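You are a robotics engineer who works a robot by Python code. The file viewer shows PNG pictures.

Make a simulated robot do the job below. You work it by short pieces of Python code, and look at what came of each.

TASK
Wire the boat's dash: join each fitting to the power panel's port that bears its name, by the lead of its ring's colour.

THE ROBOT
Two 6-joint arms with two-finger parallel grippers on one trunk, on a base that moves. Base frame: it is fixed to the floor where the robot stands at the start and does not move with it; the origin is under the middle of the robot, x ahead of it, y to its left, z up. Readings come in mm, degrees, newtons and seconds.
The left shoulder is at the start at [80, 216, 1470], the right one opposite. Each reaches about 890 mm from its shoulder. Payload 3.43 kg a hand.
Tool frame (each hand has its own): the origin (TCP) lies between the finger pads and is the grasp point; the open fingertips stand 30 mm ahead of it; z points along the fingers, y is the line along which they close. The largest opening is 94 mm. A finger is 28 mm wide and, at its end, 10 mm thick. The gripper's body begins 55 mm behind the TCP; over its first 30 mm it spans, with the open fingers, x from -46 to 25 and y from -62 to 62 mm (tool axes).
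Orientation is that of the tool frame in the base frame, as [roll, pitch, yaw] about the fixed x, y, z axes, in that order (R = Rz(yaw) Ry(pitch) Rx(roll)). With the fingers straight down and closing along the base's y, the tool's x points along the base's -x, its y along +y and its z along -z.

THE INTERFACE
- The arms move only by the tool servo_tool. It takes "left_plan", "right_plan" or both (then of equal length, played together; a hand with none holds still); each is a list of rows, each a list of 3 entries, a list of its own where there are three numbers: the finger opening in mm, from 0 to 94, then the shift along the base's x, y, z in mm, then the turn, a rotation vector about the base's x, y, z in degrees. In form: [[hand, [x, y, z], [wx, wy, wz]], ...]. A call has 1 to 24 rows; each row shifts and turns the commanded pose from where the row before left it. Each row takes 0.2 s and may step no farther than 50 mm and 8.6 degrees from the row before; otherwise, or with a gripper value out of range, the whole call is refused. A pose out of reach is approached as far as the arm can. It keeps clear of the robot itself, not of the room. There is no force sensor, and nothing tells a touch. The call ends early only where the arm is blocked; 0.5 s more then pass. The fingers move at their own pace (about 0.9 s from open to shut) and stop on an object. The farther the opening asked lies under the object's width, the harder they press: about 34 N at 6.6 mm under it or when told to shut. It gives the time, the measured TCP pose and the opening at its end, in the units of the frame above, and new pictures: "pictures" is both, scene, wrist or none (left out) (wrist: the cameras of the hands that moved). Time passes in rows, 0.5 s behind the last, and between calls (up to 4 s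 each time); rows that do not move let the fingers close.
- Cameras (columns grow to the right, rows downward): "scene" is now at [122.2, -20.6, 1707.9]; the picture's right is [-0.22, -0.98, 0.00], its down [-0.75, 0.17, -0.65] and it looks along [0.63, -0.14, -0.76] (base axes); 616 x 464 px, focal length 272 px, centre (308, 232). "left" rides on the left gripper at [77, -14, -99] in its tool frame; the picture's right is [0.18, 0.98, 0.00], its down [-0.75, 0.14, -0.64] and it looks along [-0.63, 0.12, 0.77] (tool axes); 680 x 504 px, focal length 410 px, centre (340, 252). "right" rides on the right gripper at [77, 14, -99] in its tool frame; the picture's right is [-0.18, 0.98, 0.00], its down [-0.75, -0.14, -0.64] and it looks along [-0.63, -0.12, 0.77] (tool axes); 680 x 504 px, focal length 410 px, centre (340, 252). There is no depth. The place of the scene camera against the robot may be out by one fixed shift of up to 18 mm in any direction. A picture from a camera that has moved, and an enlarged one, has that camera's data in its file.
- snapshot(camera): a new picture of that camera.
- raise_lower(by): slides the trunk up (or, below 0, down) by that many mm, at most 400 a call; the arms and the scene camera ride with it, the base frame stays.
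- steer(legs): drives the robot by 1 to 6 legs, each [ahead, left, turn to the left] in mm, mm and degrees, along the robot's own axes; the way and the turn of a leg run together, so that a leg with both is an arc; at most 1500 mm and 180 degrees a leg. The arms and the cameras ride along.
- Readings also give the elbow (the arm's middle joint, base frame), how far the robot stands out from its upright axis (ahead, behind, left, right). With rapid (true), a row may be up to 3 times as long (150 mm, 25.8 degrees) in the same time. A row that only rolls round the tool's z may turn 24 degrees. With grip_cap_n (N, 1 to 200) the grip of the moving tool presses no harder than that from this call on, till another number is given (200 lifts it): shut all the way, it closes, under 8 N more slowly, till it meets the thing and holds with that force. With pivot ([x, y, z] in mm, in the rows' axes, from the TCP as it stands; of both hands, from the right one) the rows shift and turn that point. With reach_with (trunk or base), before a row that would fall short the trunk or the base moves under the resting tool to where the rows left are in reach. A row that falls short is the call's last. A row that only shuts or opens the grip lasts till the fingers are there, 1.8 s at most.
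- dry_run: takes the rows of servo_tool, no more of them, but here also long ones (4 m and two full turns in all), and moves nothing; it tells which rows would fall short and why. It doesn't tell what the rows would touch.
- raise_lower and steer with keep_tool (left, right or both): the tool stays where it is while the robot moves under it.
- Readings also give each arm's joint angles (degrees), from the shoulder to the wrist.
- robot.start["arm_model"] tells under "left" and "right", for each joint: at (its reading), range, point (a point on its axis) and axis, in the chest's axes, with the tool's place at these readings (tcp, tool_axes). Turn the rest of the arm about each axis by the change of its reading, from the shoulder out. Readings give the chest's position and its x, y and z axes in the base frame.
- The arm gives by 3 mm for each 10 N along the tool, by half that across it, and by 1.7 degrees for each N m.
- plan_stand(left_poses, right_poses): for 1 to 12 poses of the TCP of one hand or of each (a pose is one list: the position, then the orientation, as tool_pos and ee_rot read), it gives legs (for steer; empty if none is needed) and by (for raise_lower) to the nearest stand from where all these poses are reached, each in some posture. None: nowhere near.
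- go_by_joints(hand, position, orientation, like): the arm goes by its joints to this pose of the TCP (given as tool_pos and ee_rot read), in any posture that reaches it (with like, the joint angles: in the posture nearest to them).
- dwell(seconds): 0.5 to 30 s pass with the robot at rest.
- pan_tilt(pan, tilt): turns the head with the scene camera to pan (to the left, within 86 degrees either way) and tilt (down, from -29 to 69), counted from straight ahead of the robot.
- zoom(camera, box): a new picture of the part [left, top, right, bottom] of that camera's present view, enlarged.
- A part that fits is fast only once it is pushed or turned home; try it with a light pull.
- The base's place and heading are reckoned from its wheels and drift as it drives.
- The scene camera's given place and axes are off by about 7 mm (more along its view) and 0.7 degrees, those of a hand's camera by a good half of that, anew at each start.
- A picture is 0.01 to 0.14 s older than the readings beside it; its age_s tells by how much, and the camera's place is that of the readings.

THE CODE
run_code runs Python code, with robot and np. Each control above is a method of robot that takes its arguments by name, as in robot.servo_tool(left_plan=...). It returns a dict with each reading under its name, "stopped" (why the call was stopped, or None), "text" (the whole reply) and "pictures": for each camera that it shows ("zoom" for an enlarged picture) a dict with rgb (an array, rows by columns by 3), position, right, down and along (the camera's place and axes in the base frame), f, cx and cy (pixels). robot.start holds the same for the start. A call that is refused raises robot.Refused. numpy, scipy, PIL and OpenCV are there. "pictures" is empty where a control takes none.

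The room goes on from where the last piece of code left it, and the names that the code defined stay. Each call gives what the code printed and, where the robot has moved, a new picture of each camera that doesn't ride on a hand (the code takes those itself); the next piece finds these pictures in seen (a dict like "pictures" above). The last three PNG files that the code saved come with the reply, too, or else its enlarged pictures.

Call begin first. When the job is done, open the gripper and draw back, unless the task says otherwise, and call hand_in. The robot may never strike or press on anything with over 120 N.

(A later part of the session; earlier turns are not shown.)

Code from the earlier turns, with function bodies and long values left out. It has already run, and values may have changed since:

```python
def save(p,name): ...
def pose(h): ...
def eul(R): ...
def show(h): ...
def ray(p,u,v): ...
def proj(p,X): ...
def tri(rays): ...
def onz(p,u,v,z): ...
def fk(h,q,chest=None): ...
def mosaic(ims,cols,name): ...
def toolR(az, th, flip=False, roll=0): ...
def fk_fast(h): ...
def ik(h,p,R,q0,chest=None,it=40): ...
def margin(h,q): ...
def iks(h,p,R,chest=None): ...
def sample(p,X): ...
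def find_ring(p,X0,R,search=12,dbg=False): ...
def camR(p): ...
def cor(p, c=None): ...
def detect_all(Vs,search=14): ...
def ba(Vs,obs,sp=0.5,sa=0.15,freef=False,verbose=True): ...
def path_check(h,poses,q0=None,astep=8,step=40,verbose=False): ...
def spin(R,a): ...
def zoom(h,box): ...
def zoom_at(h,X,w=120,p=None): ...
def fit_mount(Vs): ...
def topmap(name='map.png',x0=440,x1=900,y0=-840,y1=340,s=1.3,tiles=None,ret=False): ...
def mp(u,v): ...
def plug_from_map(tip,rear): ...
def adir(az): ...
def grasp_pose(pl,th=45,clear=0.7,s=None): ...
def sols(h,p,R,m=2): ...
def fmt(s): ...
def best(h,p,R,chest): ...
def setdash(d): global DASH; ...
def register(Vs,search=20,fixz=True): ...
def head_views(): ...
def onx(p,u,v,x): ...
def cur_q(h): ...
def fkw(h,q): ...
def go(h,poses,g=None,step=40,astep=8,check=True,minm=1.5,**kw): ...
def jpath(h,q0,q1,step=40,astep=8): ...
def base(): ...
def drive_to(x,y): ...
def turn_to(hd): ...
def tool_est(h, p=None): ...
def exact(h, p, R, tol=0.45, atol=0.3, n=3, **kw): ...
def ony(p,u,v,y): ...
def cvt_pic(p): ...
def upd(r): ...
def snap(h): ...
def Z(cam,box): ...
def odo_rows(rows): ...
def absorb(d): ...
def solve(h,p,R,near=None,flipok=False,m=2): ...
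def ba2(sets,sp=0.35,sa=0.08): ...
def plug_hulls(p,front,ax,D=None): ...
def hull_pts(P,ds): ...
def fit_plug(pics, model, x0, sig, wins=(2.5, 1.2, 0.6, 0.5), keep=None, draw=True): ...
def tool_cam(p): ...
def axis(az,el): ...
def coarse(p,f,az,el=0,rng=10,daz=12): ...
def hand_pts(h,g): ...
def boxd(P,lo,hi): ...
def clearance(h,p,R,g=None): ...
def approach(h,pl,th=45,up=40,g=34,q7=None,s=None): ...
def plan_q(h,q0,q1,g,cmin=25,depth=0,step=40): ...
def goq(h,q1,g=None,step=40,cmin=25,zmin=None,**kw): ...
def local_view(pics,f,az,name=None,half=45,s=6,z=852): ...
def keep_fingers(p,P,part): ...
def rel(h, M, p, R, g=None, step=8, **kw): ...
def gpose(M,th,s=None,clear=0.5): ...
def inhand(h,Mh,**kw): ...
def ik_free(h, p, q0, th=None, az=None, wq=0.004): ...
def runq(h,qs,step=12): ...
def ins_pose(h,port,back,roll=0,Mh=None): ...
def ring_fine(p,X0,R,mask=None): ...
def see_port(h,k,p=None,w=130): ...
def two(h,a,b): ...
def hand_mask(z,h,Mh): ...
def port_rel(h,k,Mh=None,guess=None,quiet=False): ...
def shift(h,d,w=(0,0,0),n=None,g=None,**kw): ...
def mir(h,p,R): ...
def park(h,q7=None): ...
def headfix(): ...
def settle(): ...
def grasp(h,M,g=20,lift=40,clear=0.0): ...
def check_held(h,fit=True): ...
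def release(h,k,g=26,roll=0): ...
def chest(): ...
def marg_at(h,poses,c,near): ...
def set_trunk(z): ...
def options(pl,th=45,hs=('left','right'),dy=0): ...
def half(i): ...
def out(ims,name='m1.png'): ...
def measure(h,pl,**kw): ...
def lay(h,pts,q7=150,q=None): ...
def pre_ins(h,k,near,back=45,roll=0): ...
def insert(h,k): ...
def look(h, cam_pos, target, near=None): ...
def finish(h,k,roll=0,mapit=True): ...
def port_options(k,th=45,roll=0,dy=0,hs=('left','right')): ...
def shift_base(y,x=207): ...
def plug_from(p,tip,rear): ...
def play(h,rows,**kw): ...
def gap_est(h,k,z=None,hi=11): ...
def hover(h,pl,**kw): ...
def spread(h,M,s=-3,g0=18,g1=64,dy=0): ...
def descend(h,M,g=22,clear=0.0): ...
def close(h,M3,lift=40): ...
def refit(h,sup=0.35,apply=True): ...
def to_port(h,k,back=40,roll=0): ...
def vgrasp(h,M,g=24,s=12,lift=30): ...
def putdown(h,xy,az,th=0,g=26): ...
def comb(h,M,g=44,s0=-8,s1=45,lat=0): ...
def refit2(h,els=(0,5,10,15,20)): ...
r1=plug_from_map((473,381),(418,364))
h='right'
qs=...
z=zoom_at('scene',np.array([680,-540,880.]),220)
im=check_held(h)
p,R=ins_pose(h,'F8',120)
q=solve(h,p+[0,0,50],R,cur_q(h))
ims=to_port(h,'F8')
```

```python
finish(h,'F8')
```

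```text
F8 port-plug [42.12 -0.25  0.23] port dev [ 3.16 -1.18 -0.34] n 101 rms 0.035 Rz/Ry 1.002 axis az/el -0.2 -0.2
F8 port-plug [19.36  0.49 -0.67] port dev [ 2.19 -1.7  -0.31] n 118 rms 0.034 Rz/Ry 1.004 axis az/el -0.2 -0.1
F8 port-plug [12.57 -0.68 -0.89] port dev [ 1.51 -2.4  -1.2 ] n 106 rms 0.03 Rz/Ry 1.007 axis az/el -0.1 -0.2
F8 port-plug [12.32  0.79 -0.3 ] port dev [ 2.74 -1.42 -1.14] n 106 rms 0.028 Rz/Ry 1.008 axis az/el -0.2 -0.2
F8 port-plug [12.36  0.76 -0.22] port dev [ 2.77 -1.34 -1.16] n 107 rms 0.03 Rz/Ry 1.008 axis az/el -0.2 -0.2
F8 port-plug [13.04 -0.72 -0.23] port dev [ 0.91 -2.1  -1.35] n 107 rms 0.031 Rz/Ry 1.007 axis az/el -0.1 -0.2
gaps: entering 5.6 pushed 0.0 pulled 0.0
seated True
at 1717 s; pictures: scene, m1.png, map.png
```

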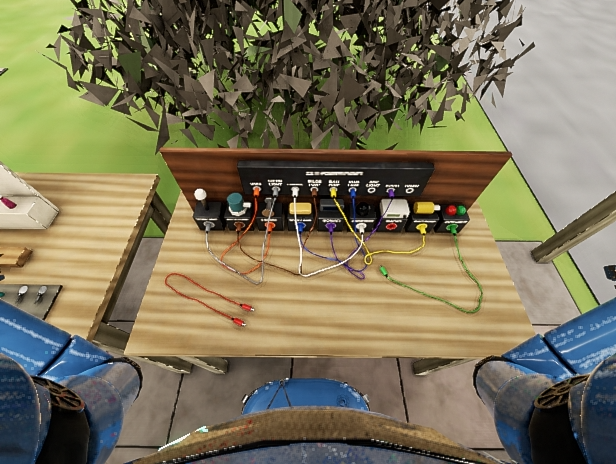

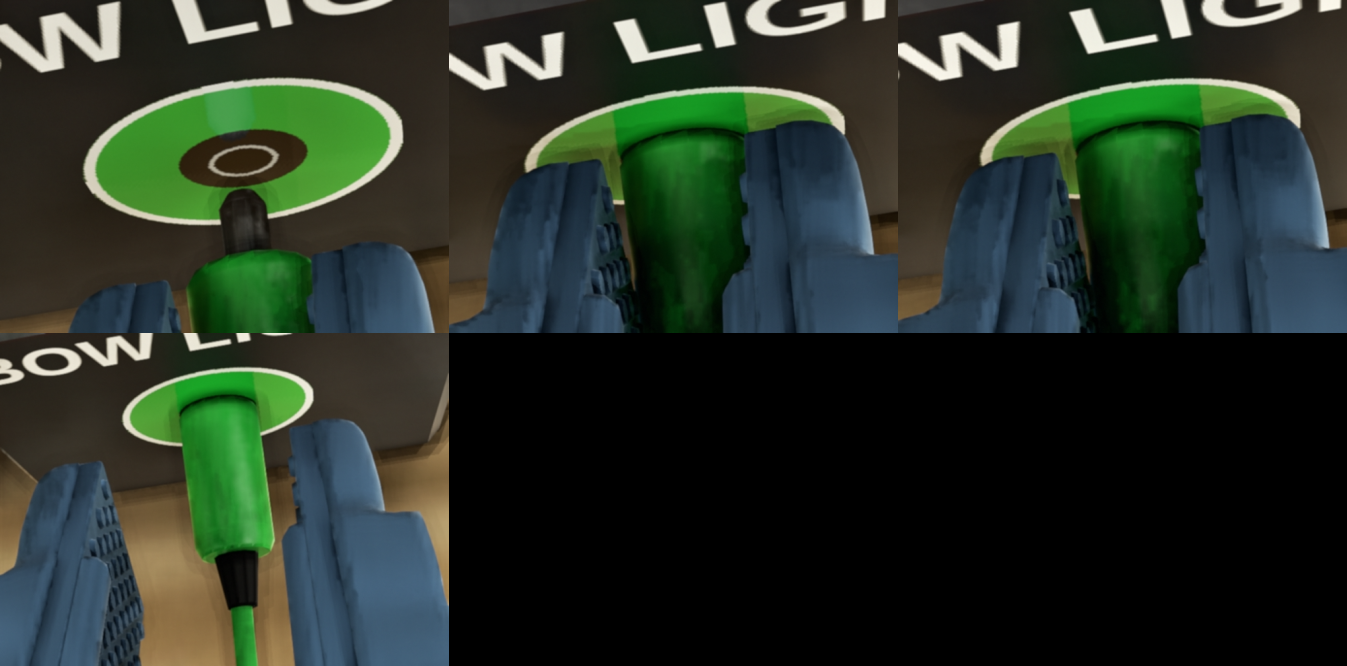

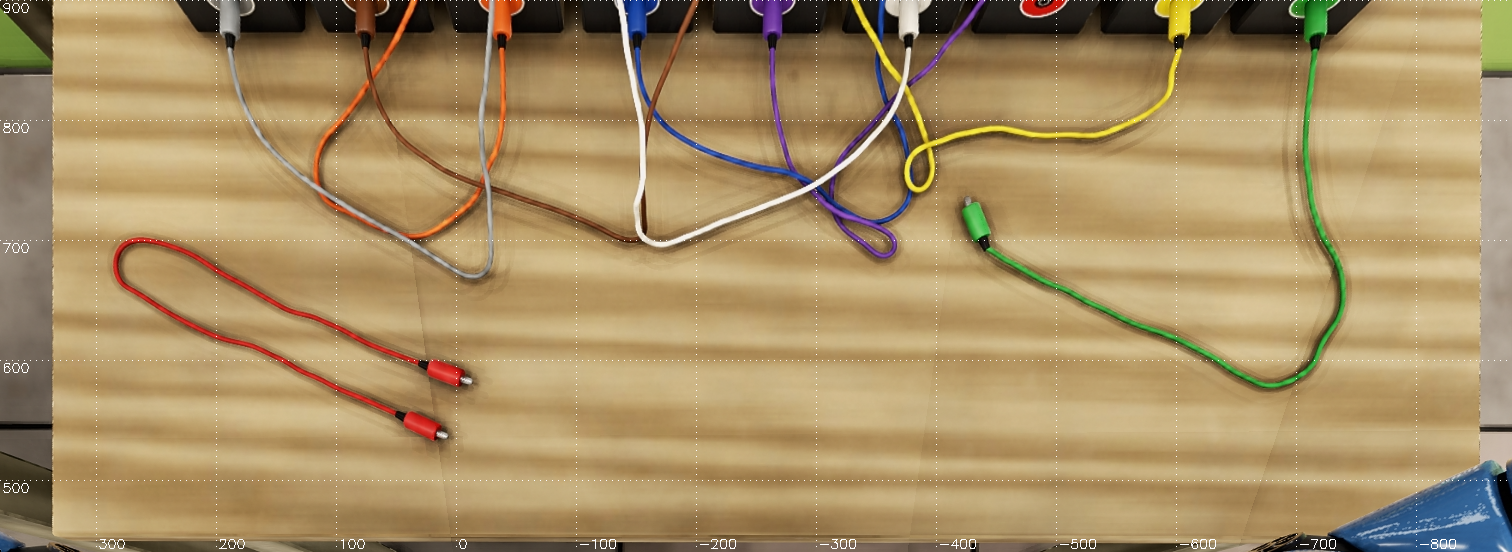

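```python
ga=plug_from_map((966,198),(986,249)); print(ga)
for dy in (-140,-180,-220):
    p,R=grasp_pose(ga,45); print(dy,marg_at('left',[(p,R)],[chest()[0],chest()[1]+dy,1450],-100),port_options('P6',dy=dy,hs=('left',)))
shift_base(-370); h='left'; M,ims=hover(h,ga,th=45,q7=-100,g=28)
```

```text
{'front': array([ 727.02, -428.13,  857.5 ]), 'az': np.float64(21.41296947487185)}
-140 (np.float64(28.24303296073621), array([-54.74,  22.52,   0.  ,  55.35, -46.3 , -71.69, -91.02])) {('left', 1330): (19, -152), ('left', 1360): (20, -151), ('left', 1390): (22, -149), ('left', 1420): (24, -147), ('left', 1450): (26, -145), ('left', 1480): (28, -142)}
-180 (np.float64(35.106444424600014), array([-51.76,  16.01,   0.  ,  65.15, -45.4 , -71.88, -95.66])) {('left', 1330): (15, -156), ('left', 1360): (16, -155), ('left', 1390): (18, -153), ('left', 1420): (19, -151), ('left', 1450): (21, -149), ('left', 1480): (23, -147)}
-220 (np.float64(40.53377190414974), array([-48.32,  10.4 ,   0.  ,  72.91, -44.54, -70.99, -99.8 ])) {('left', 1330): (11, -160), ('left', 1360): (12, -159), ('left', 1390): (13, -157), ('left', 1420): (15, -156), ('left', 1450): (17, -154), ('left', 1480): (18, -152)}
base [ 206.88 -371.3     0.61] None
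register 5 [-0.11 -2.84  0.    0.19] rms 0.0569065383789536
base [ 207.45 -373.99    0.4 ]
q [-51.  14.   0.  68. -45. -72. -97.] m 43 dash clearance 139
plug [ 728.68 -429.06  858.32   21.81   -0.5 ] n 143 inl 0.98 med 0.026 | in tool [-22.42   2.73  68.9 ] th 45.6 side -0.2
at 1726 s; pictures: scene, m1.png
```

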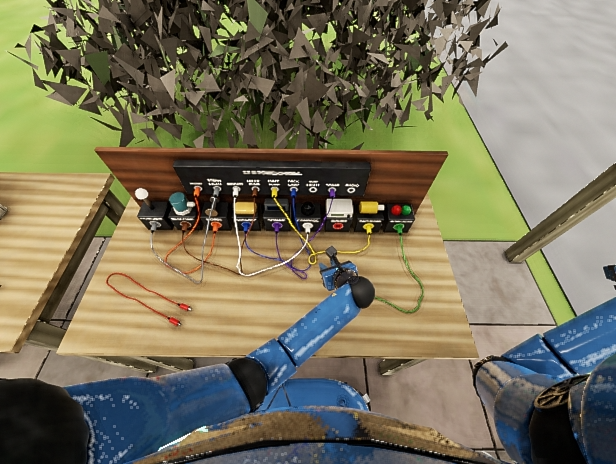

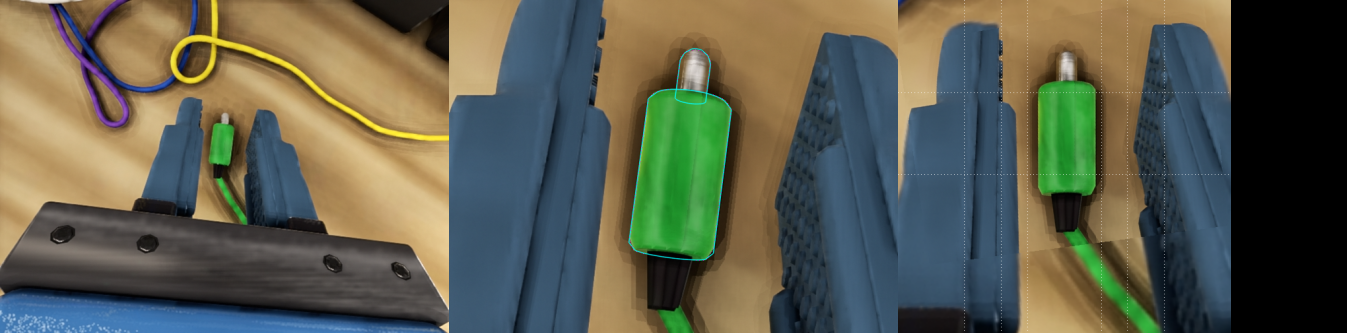

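```python
ims=grasp(h,M,g=22)
p,R=ins_pose(h,'P6',150); print(p)
go(h,[([695,-420,1010],toolR(15,45,True))],step=14)
q=solve(h,p+[0,0,20],R,cur_q(h)); print(q); runq(h,[q],step=12)
ims2=to_port(h,'P6'); z=zoom_at('scene',np.array([740,-500,900.]),220); out(ims[1:]+ims2+[z['rgb']])
```

```text
plug [ 729.02 -429.94  857.93   22.      0.01] n 142 inl 0.9 med 0.027 | in tool [-2.91  0.7  51.12] th 45.0 side -0.3
plug [ 728.76 -428.62  857.81   21.88   -0.07] n 138 inl 0.91 med 0.024 | in tool [ 5.96 -0.04 40.35] th 45.1 side 0.2
plug [ 728.58 -427.72  858.35   21.49   -0.75] n 87 inl 0.95 med 0.04 | in tool [ 6.5  -0.27 39.55] th 45.7 side 0.6
gap 13.6 13.5 held [ 6.23 -0.27 39.95] fwd/up [ 32.65 -23.84]
[ 739.38 -383.41 1049.09]
[ -36.72    7.54    0.    110.47  -25.5   -79.87 -147.75]
refit [ 32.67   0.18 -23.92   0.97  -0.68] was [ 32.65   0.27 -23.84] inl 0.81 86
pre [ -28.   20.    0.   89.  -21.  -68. -152.] 20 end [ -26.   27.    0.   78.  -19.  -63. -153.] 19
at 1736 s; pictures: scene, m1.png
```

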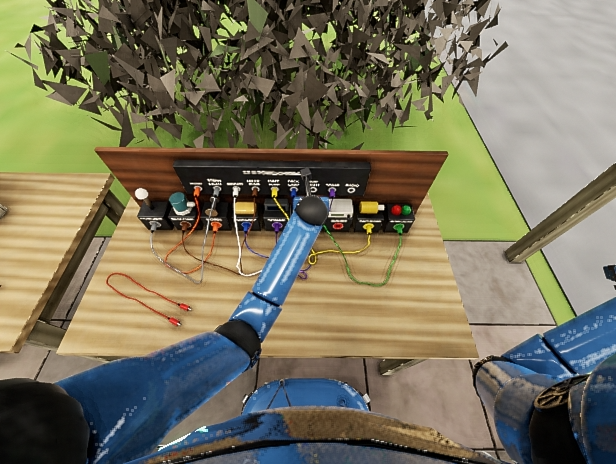

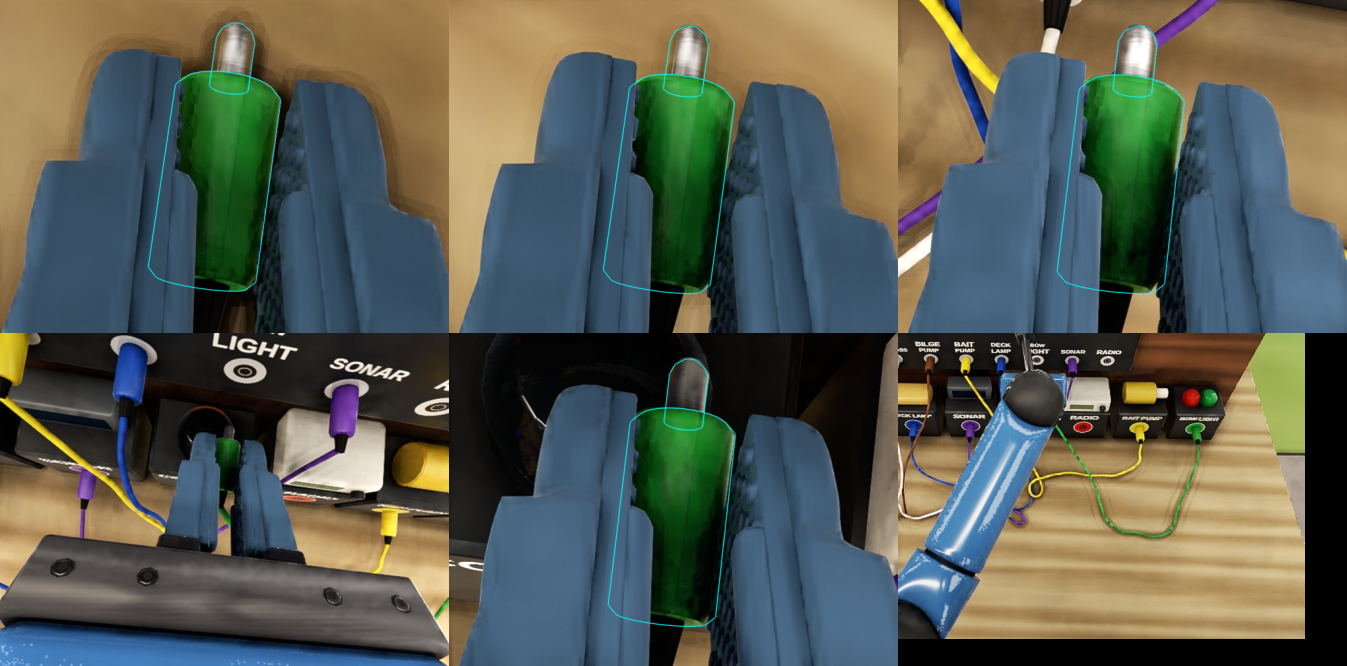

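```python
finish(h,'P6')
```

```text
P6 port-plug [41.61 -4.9   2.88] port dev [ 2.84 -3.89 -0.63] n 115 rms 0.033 Rz/Ry 1.005 axis az/el -0.2 -0.3
P6 port-plug [20.3  -0.07 -1.3 ] port dev [ 2.75 -3.61  0.01] n 116 rms 0.035 Rz/Ry 1.005 axis az/el -0.2 -0.3
P6 port-plug [12.91  0.13 -0.66] port dev [ 4.04 -3.88 -0.19] n 105 rms 0.033 Rz/Ry 1.006 axis az/el -0.1 -0.2
gaps: entering 6.2 pushed -0.1 pulled 0.0
seated True
at 1751 s; pictures: scene, m1.png, map.png
```

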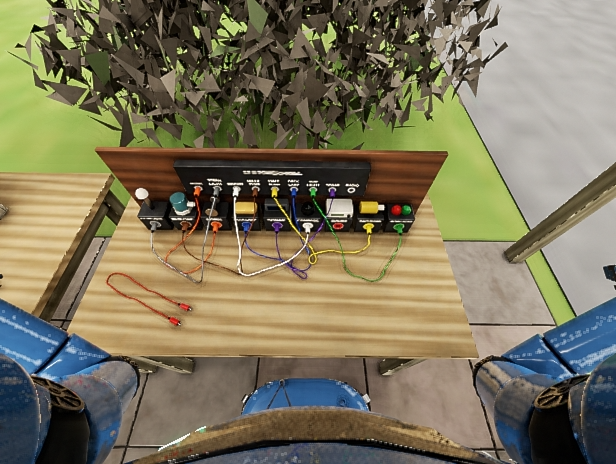

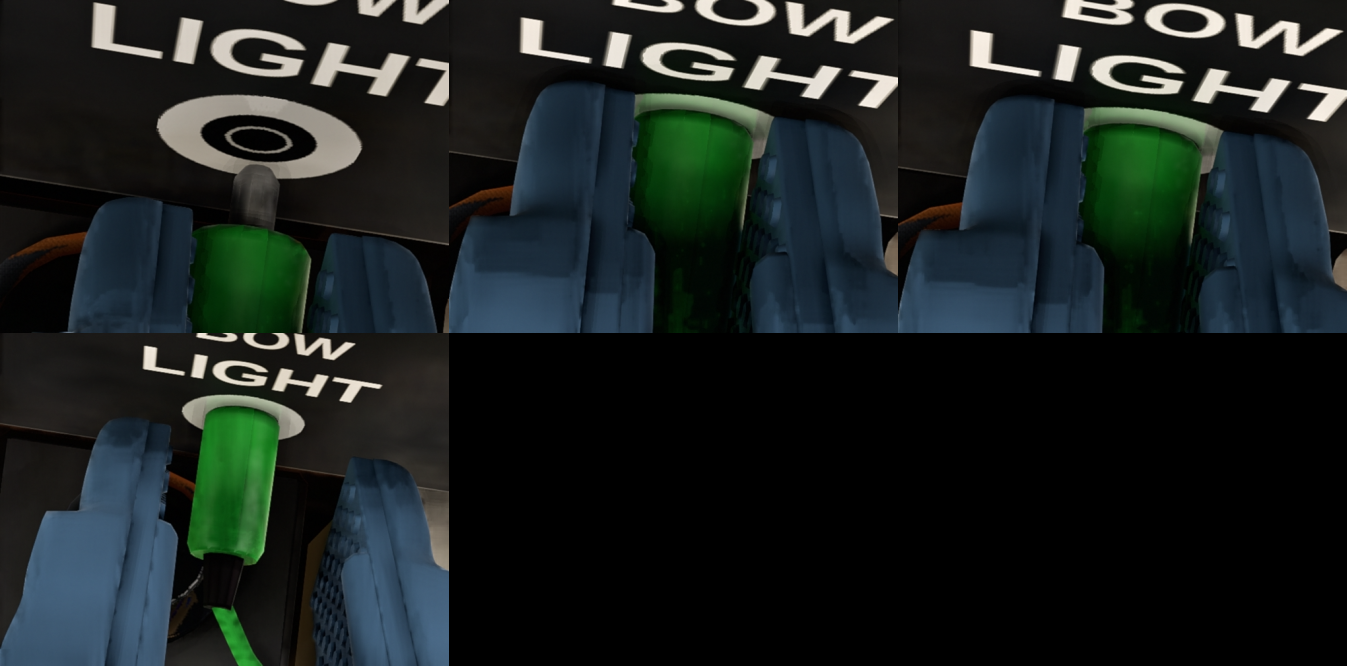

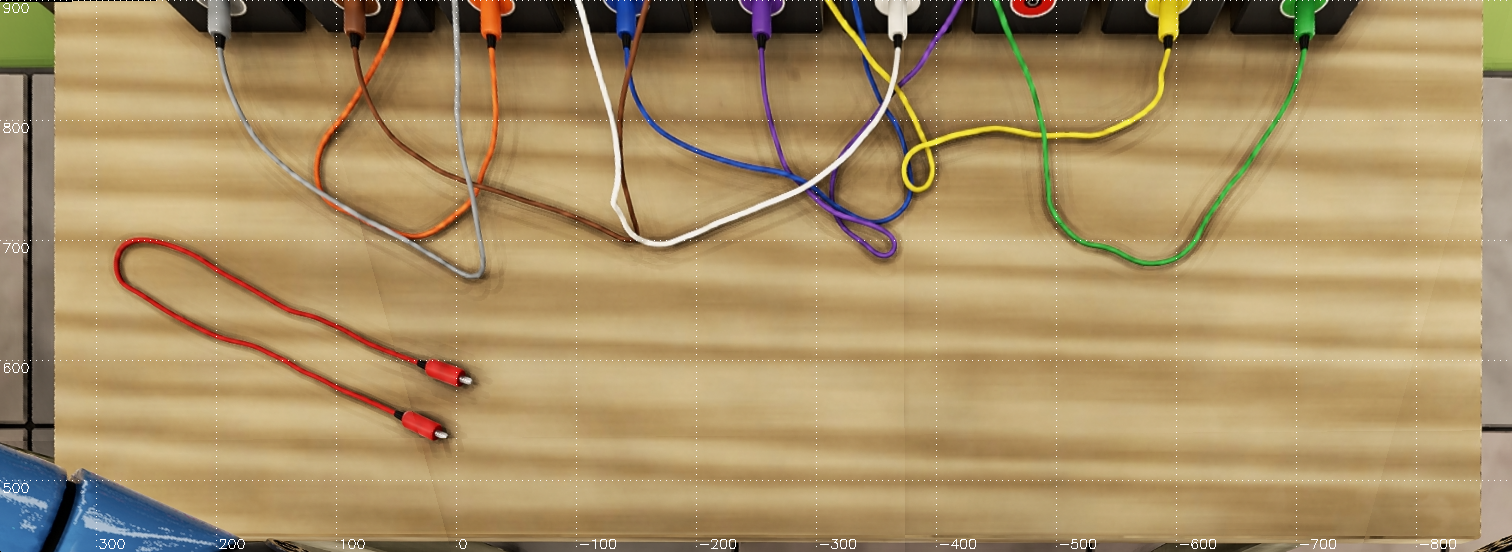

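```python
shift_base(-55); set_trunk(1480); h='left'; print(options(r1,hs=('left',)))
M,ims=hover(h,r1,th=45,q7=70,g=28)
```

```text
base [206.65 -45.79   0.64] None
register 2 [0.25 7.87 0.   0.14] rms 0.001808098338120964
base [206.09 -53.25   0.48]
{('left', 1360): (-2, 85), ('left', 1390): (2, 81), ('left', 1420): (5, 77), ('left', 1450): (9, 74), ('left', 1480): (13, 70)}
q [  0.   2.   0.  78.  43. -95.  70.] m 20 dash clearance 183
plug [ 587.59   -9.52  858.43 -110.25   -0.03] n 142 inl 0.98 med 0.027 | in tool [-19.1   -1.04  70.89] th 45.1 side 2.9
at 1762 s; pictures: scene, m1.png
```

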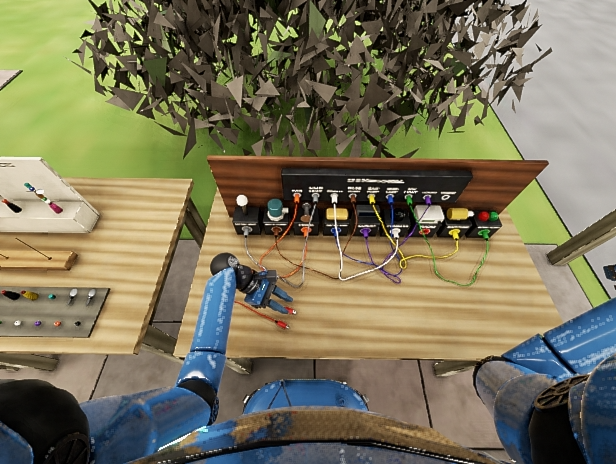

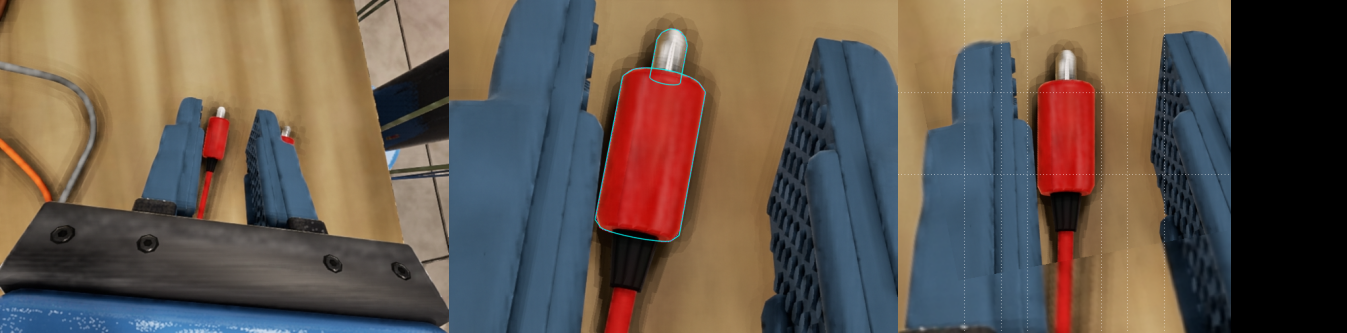

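```python
ims=grasp(h,M,g=22)
qs=lay(h,[((610,50,1000),25,None,70),((640,90,1050),14,None,60)]); runq(h,qs,step=12); a=snap(h)
qs=lay(h,[((645,100,1060),14,None,-40),((645,100,1060),14,None,-150)]); runq(h,qs,step=12); b=snap(h)
out(ims+[a['rgb'],b['rgb']])
```

```text
plug [ 585.02   -9.93  858.82 -110.08    0.22] n 131 inl 0.89 med 0.025 | in tool [-3.74  0.15 52.57] th 44.9 side -0.1
plug [ 584.64   -9.17  858.83 -110.08    0.11] n 144 inl 0.92 med 0.015 | in tool [ 7.06  0.26 39.87] th 44.6 side 0.3
plug [ 585.72   -9.67  859.36 -109.48   -0.55] n 87 inl 0.92 med 0.045 | in tool [ 7.47 -0.68 39.52] th 45.2 side -0.3
gap 13.6 13.6 held [ 7.27 -0.68 39.7 ] fwd/up [ 33.21 -22.93]
q [  -5.   -4.    0.  114.   25. -104.   70.] P [ 610.   50. 1000.] tilt 25 az -86
q [  -7.   -1.    0.  121.   10. -110.   60.] P [ 640.   90. 1050.] tilt 14 az -48
q [  -7.   -0.    0.  123.    6. -110.  -40.] P [ 645.  100. 1060.] tilt 14 az -31
q [  -8.   -1.    0.  124.    4. -109. -150.] P [ 645.  100. 1060.] tilt 14 az -22
at 1781 s; pictures: scene, m1.png
```

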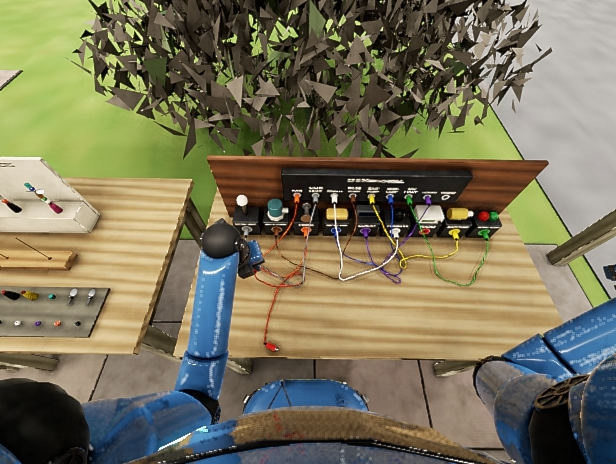

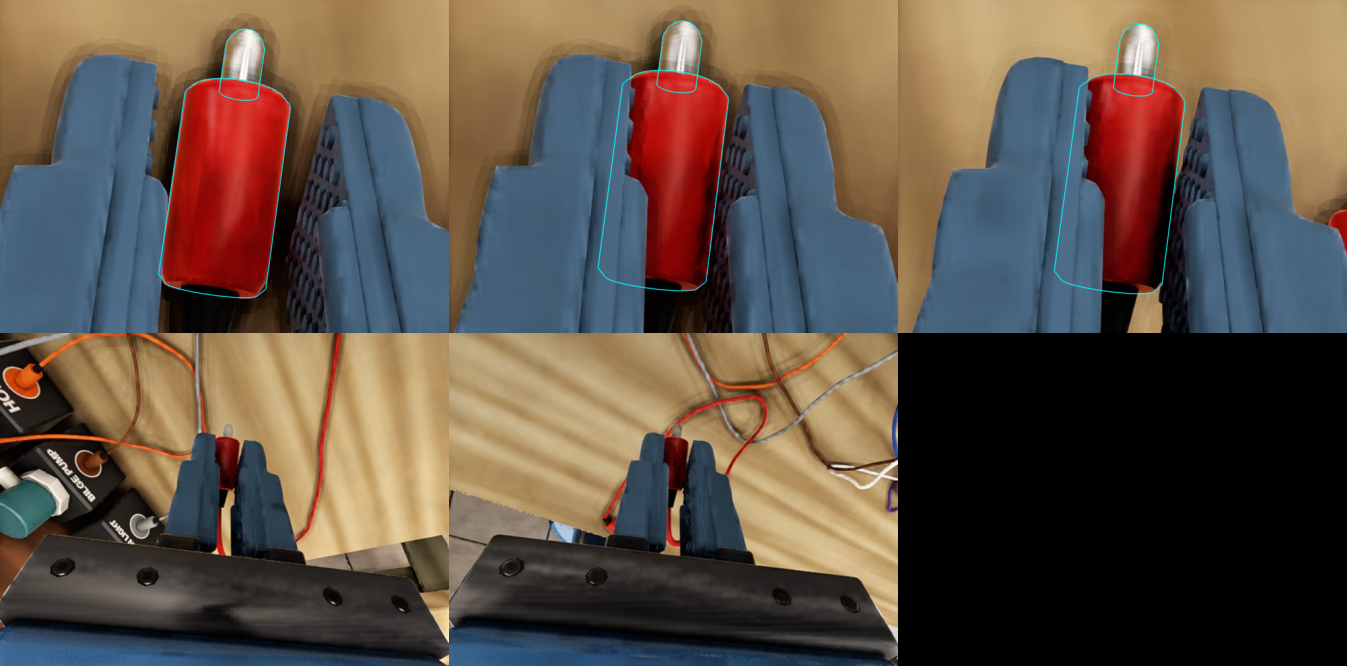

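```python
qs=lay(h,[((670,60,1180),35,None,-150),((680,0,1300),55,None,-150),((680,-60,1430),78,None,-155),((690,-110,1525),92,None,-155)]); runq(h,qs,step=14)
upd(robot.dwell(seconds=2)); z=zoom_at('scene',np.array([680,-80,900.]),220); out([z['rgb']])
```

```text
q [ -14.    3.    0.  139.    2. -107. -150.] P [ 670.   60. 1180.] tilt 35 az -17
q [  -8.   15.    0.  142.   34. -107. -150.] P [ 680.   -0. 1300.] tilt 55 az -48
q [ -11.   26.    0.  142.   46.  -94. -155.] P [ 680.  -60. 1430.] tilt 78 az -58
q [ -23.   35.    0.  141.   28.  -84. -155.] P [ 690. -110. 1525.] tilt 92 az -50
at 1797 s; pictures: scene, m1.png
```

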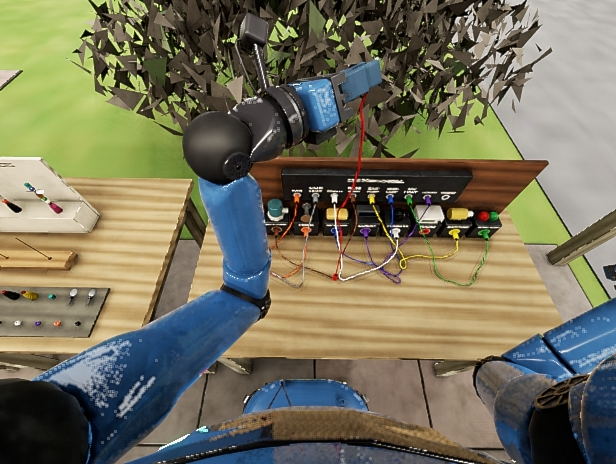

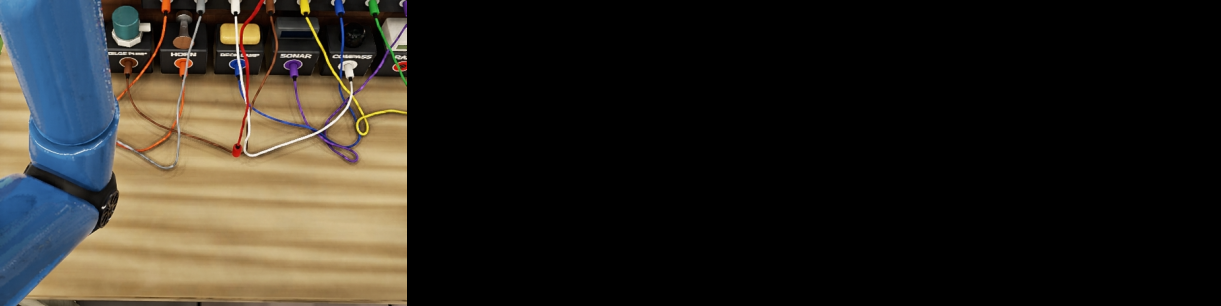

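```python
qs=lay(h,[((635,-170,1550),96,None,-155)]); runq(h,qs,step=8); upd(robot.dwell(seconds=1))
shift_base(-390); print(pose(h)[0])
z=zoom_at('scene',np.array([680,-450,900.]),220); out([z['rgb']])
```

```text
q [ -34.   37.    0.  142.   24.  -83. -155.] P [ 635. -170. 1550.] tilt 96 az -57
base [ 206.91 -390.96    0.44] None
register 3 [-0.57 -6.41 -0.    0.05] rms 0.023953913706764533
base [ 207.2  -387.03    0.38]
[ 637.16 -505.28 1547.53]
at 1806 s; pictures: scene, m1.png
```

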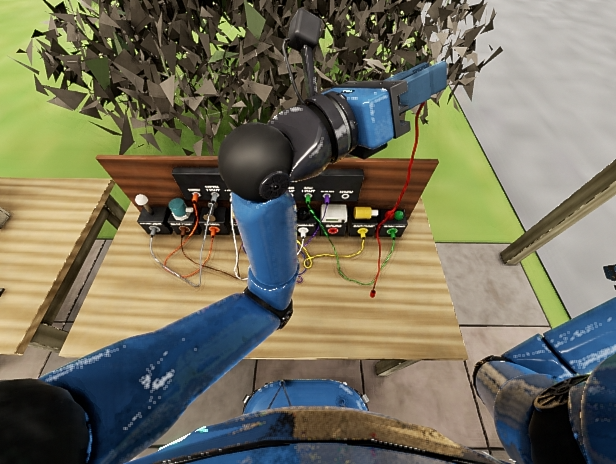

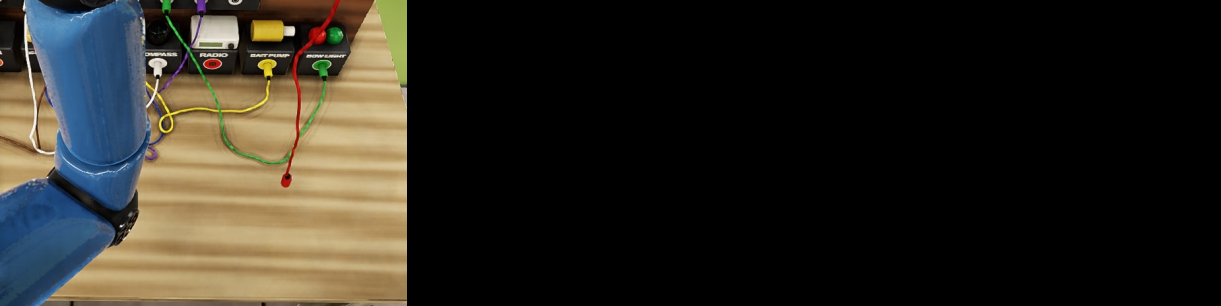

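```python
qs=lay(h,[((640,-380,1550),96,None,-155),((662,-262,1545),96,None,-155),((662,-262,1485),88,None,-155),((625,-305,1425),80,None,-155),((580,-365,1345),68,None,-155),((565,-440,1250),52,None,-155),((590,-500,1150),40,None,-150),((660,-510,1080),40,-15,-140)])
```

```text
q [  -4.   37.    0.  142.   69.  -84. -155.] P [ 640. -380. 1550.] tilt 96 az -72
q [  17.   36.    0.  142.   79.  -84. -155.] P [ 662. -262. 1545.] tilt 96 az -61
q [  17.   30.    0.  142.   80.  -91. -155.] P [ 662. -262. 1485.] tilt 88 az -62
q [  12.   24.    0.  142.   85.  -99. -155.] P [ 625. -305. 1425.] tilt 80 az -75
q [  -1.   16.    0.  142.   79. -109. -155.] P [ 580. -365. 1345.] tilt 68 az -88
q [ -23.    8.    0.  140.   48. -109. -155.] P [ 565. -440. 1250.] tilt 52 az -84
q [ -35.    8.    0.  123.   29. -100. -150.] P [ 590. -500. 1150.] tilt 40 az -82
q [ -51.    9.    0.  108.  -22.  -83. -140.] P [ 660. -510. 1080.] tilt 40 az -15
at 1806 s; pictures: none, as the robot has not moved
```

```python
runq(h,qs[:2],step=10); upd(robot.dwell(seconds=3)); runq(h,qs[2:],step=12)
z=zoom_at('scene',np.array([660,-400,880.]),220); im=check_held(h); out([z['rgb'],im,snap(h)['rgb']])
```

```text
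at 1834 s; pictures: scene, m1.png
```

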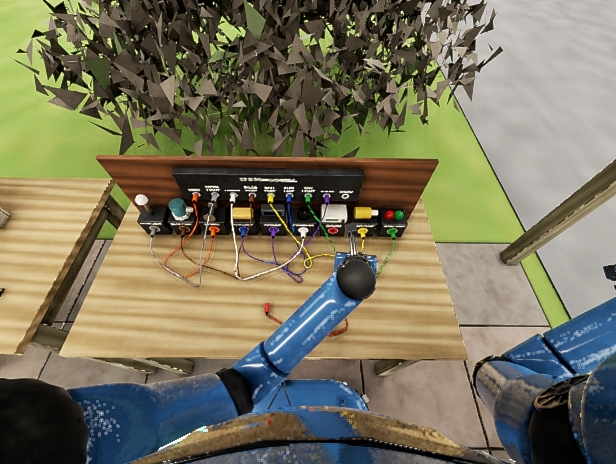

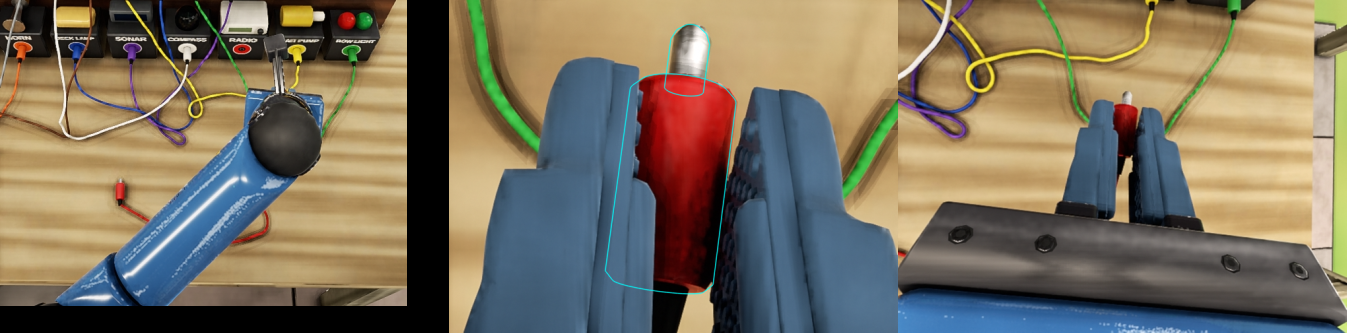

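```python
upd(robot.raise_lower(by=-45,keep_tool=h))
p,R=ins_pose(h,'F6',30); print(p)
q=solve(h,p+[-25,-15,140],R,cur_q(h)); print(q); runq(h,[q],step=10); im0=refit(h); a=snap(h)
go(h,[(p+[0,-15,70],R)],step=8); b=snap(h)
z=zoom_at('scene',np.array([800,-470,920.]),130); out([im0,a['rgb'],b['rgb'],z['rgb']])
```

```text
[ 809.23 -475.67  915.48]
[ -42.5    21.56    0.     90.75  -28.85  -77.44 -140.75]
refit [ 33.38   0.29 -22.91   1.02   0.34] was [ 33.21   0.68 -22.93] inl 0.78 85
at 1841 s; pictures: scene, m1.png
```

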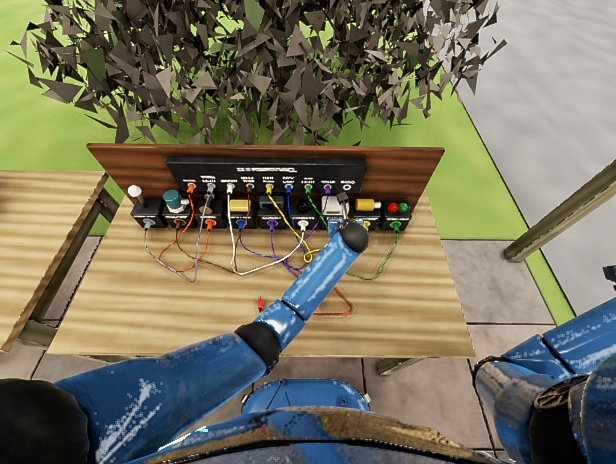

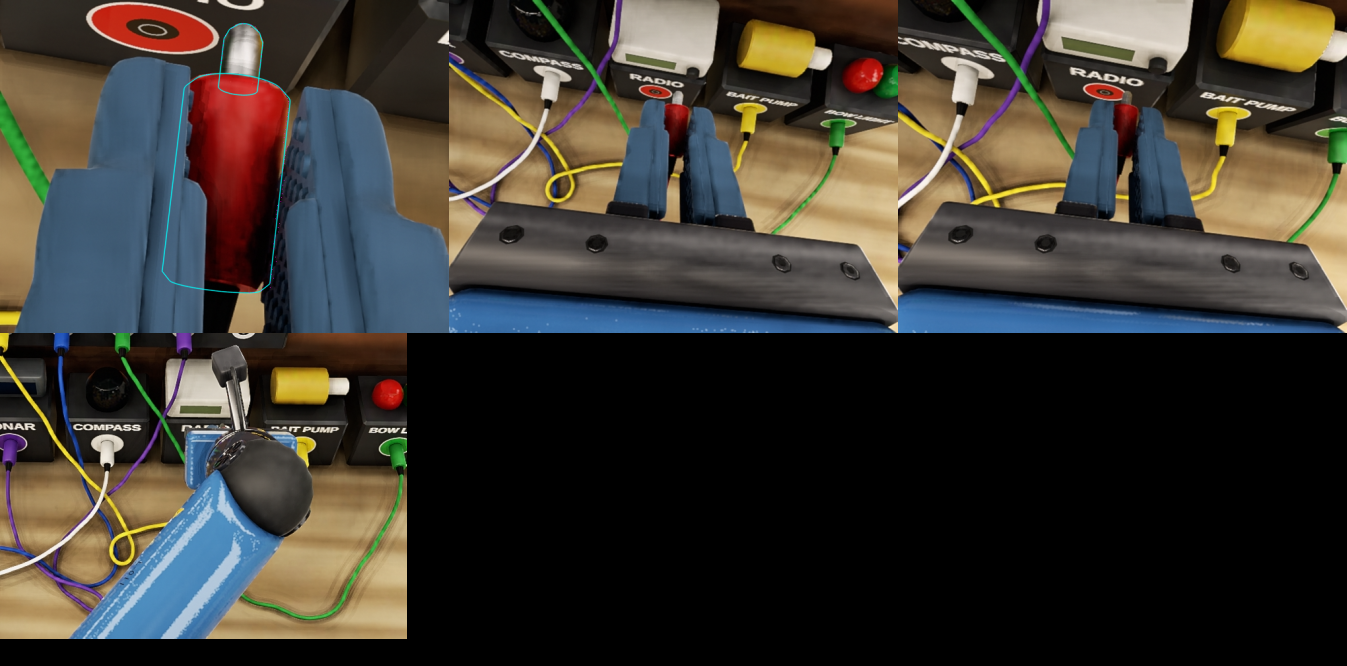

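```python
p,R=ins_pose(h,'F6',24)
go(h,[(p+[0,-15,10],R),(p,R)],step=8); b=snap(h); im=check_held(h); print(cur_q(h),margin(h,cur_q(h)))
z=zoom_at('scene',np.array([800,-470,920.]),130); out([b['rgb'],im,z['rgb']])
```

```text
[ -38.2   22.3    0.    64.7  -31.6  -52.8 -131.9] 40.099999999999994
at 1844 s; pictures: scene, m1.png
```

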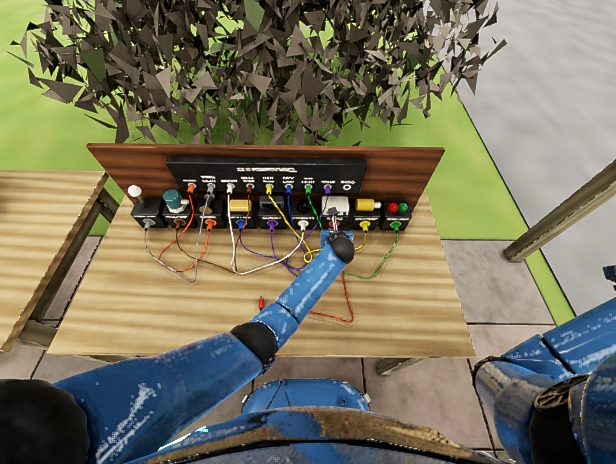

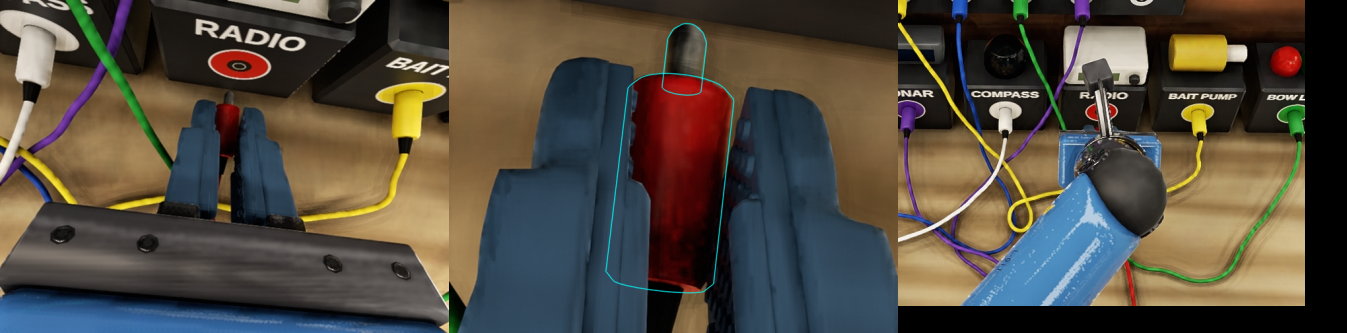

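```python
finish(h,'F6')
```

```text
F6 port-plug [25.76 -4.24 -1.71] port dev [ 2.64 -3.24 -1.2 ] n 116 rms 0.033 Rz/Ry 1.006 axis az/el -0.4 0.2
F6 port-plug [20.24 -0.15 -0.07] port dev [ 2.87 -3.58  0.07] n 117 rms 0.034 Rz/Ry 1.006 axis az/el -0.4 0.2
F6 port-plug [13.23  0.14 -1.86] port dev [ 3.2  -3.05 -1.8 ] n 107 rms 0.03 Rz/Ry 1.006 axis az/el -0.3 0.2
F6 port-plug [11.78  0.35  0.25] port dev [ 2.78 -3.84 -1.11] n 108 rms 0.032 Rz/Ry 1.005 axis az/el -0.3 0.2
F6 port-plug [12.6  -0.4   0.23] port dev [ 1.78 -4.24 -0.45] n 108 rms 0.032 Rz/Ry 1.007 axis az/el -0.3 0.1
F6 port-plug [13.4   0.77 -0.41] port dev [ 2.98 -4.1  -0.5 ] n 108 rms 0.032 Rz/Ry 1.007 axis az/el -0.3 0.1
gaps: entering 5.4 pushed 0.2 pulled 0.2
seated True
at 1862 s; pictures: scene, m1.png, map.png
```

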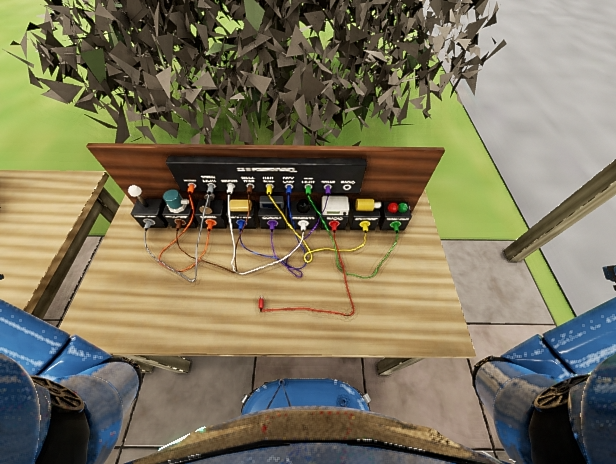

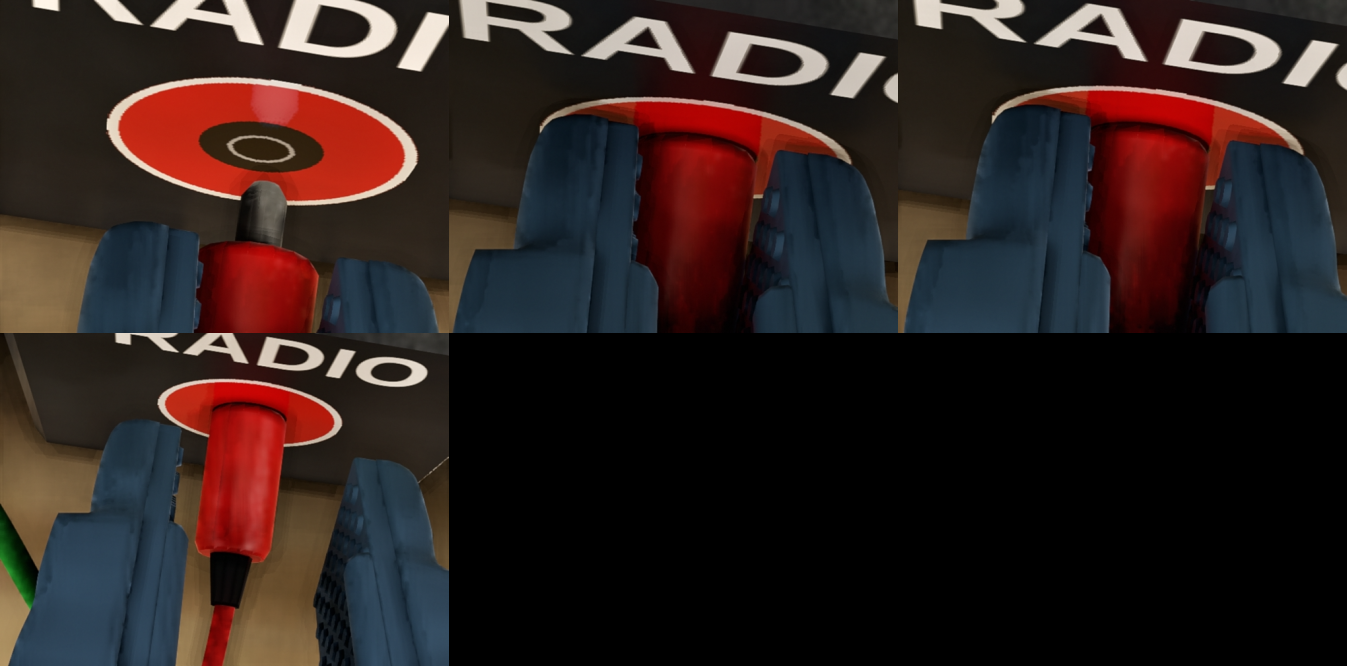

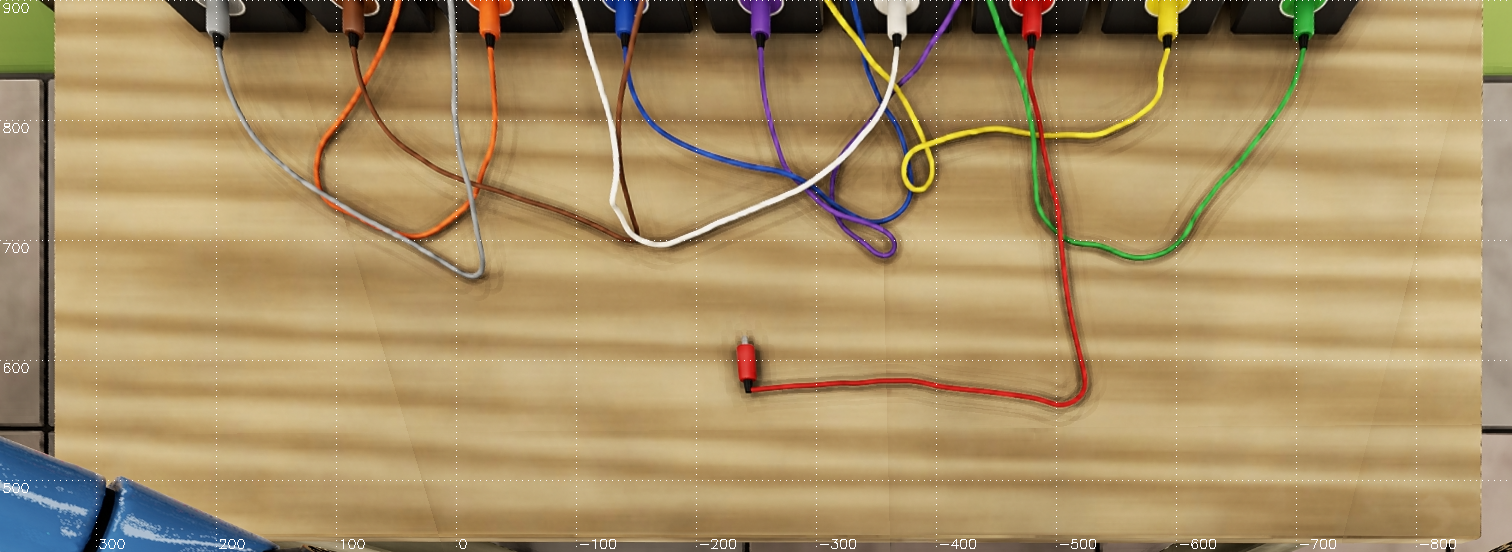

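```python
pl=plug_from_map((744,335),(748,393)); print(pl)
print(options(pl)); print('  P8',port_options('P8'))
h='left'; M,ims=hover(h,pl,th=45,q7=-140,g=28)
```

```text
{'front': array([ 610.88, -240.69,  857.5 ]), 'az': np.float64(3.9451862290376143)}
{('left', 1330): (7, -143), ('left', 1360): (12, -140), ('left', 1390): (17, -137), ('left', 1420): (22, -134), ('left', 1450): (28, -130), ('left', 1480): (34, -126), ('right', 1330): (24, -120), ('right', 1360): (28, -117), ('right', 1390): (32, -113), ('right', 1420): (36, -109), ('right', 1450): (40, -105), ('right', 1480): (40, -101)}
  P8 {('left', 1330): (25, -147), ('left', 1360): (26, -145), ('left', 1390): (28, -143), ('left', 1420): (31, -141), ('left', 1450): (31, -138), ('left', 1480): (27, -135), ('right', 1330): (1, -170), ('right', 1360): (2, -169), ('right', 1390): (2, -168), ('right', 1420): (3, -168), ('right', 1450): (4, -167), ('right', 1480): (5, -166)}
q [ -30.  -29.    0.  112.  -32.  -48. -132.] m 35 dash clearance 262
plug [ 612.06 -243.43  858.13    3.96   -0.7 ] n 142 inl 0.97 med 0.008 | in tool [-23.17   3.29  70.1 ] th 45.9 side -0.2
at 1868 s; pictures: scene, m1.png
```

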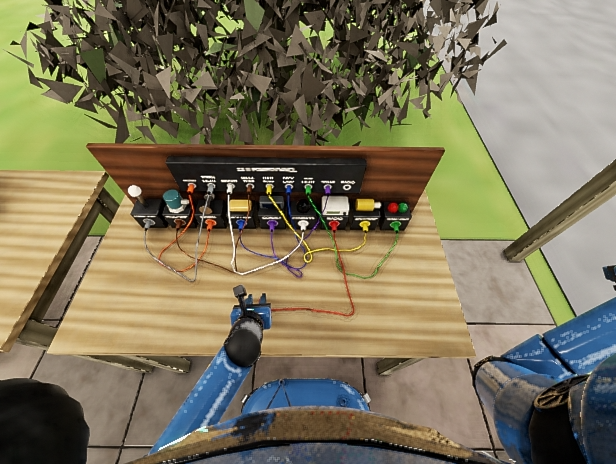

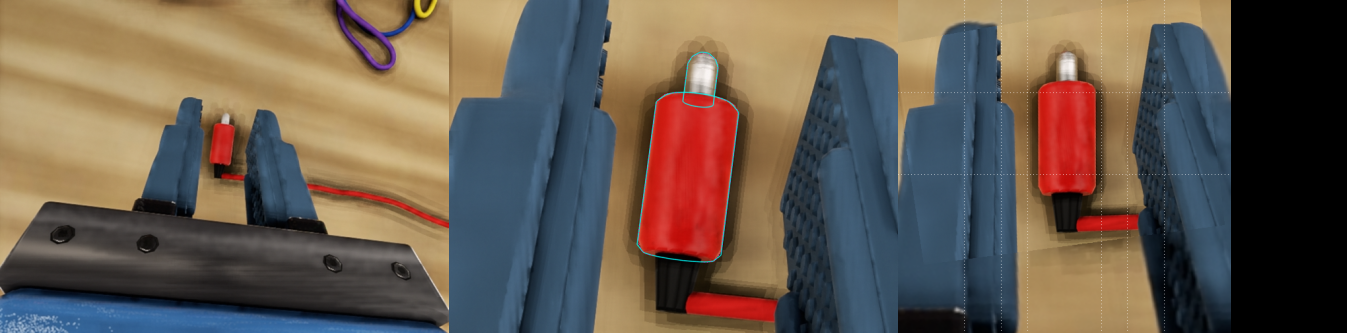

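```python
ims=grasp(h,M,g=22)
p,R=ins_pose(h,'P8',150); print(p)
go(h,[([620,-300,1020],toolR(0,45,True))],step=14)
q=solve(h,np.array([660,-470,1070.]),toolR(-10,45,True),cur_q(h)); print(q); runq(h,[q],step=12)
q=solve(h,p+[0,0,20],R,cur_q(h)); print(q); runq(h,[q],step=12)
ims2=to_port(h,'P8'); z=zoom_at('scene',np.array([740,-500,900.]),220); out(ims[1:]+ims2+[z['rgb']])
```

```text
plug [ 612.61 -244.36  858.57    3.91   -0.49] n 143 inl 0.98 med 0.015 | in tool [-2.73  1.07 50.86] th 45.8 side -0.1
plug [ 612.08 -242.82  857.94    3.99   -0.49] n 143 inl 0.97 med 0.015 | in tool [ 6.76  0.66 41.14] th 45.4 side 0.2
plug [ 612.36 -242.95  858.3     3.57   -0.86] n 88 inl 0.85 med 0.044 | in tool [ 7.57 -0.24 40.06] th 45.1 side 0.6
gap 13.1 13.1 held [ 7.17 -0.24 40.6 ] fwd/up [ 33.78 -23.64]
[ 738.11 -507.3  1048.98]
[ -50.3     5.12    0.    116.58  -27.1   -84.83 -146.75]
[ -48.16   19.24    0.     96.77  -32.08  -83.16 -137.76]
refit [ 33.88   0.4  -23.94   1.27  -0.37] was [ 33.78   0.24 -23.64] inl 0.71 86
pre [ -39.   31.    0.   75.  -28.  -69. -141.] 31 end [ -36.   38.    0.   62.  -27.  -63. -141.] 31
at 1883 s; pictures: scene, m1.png
```

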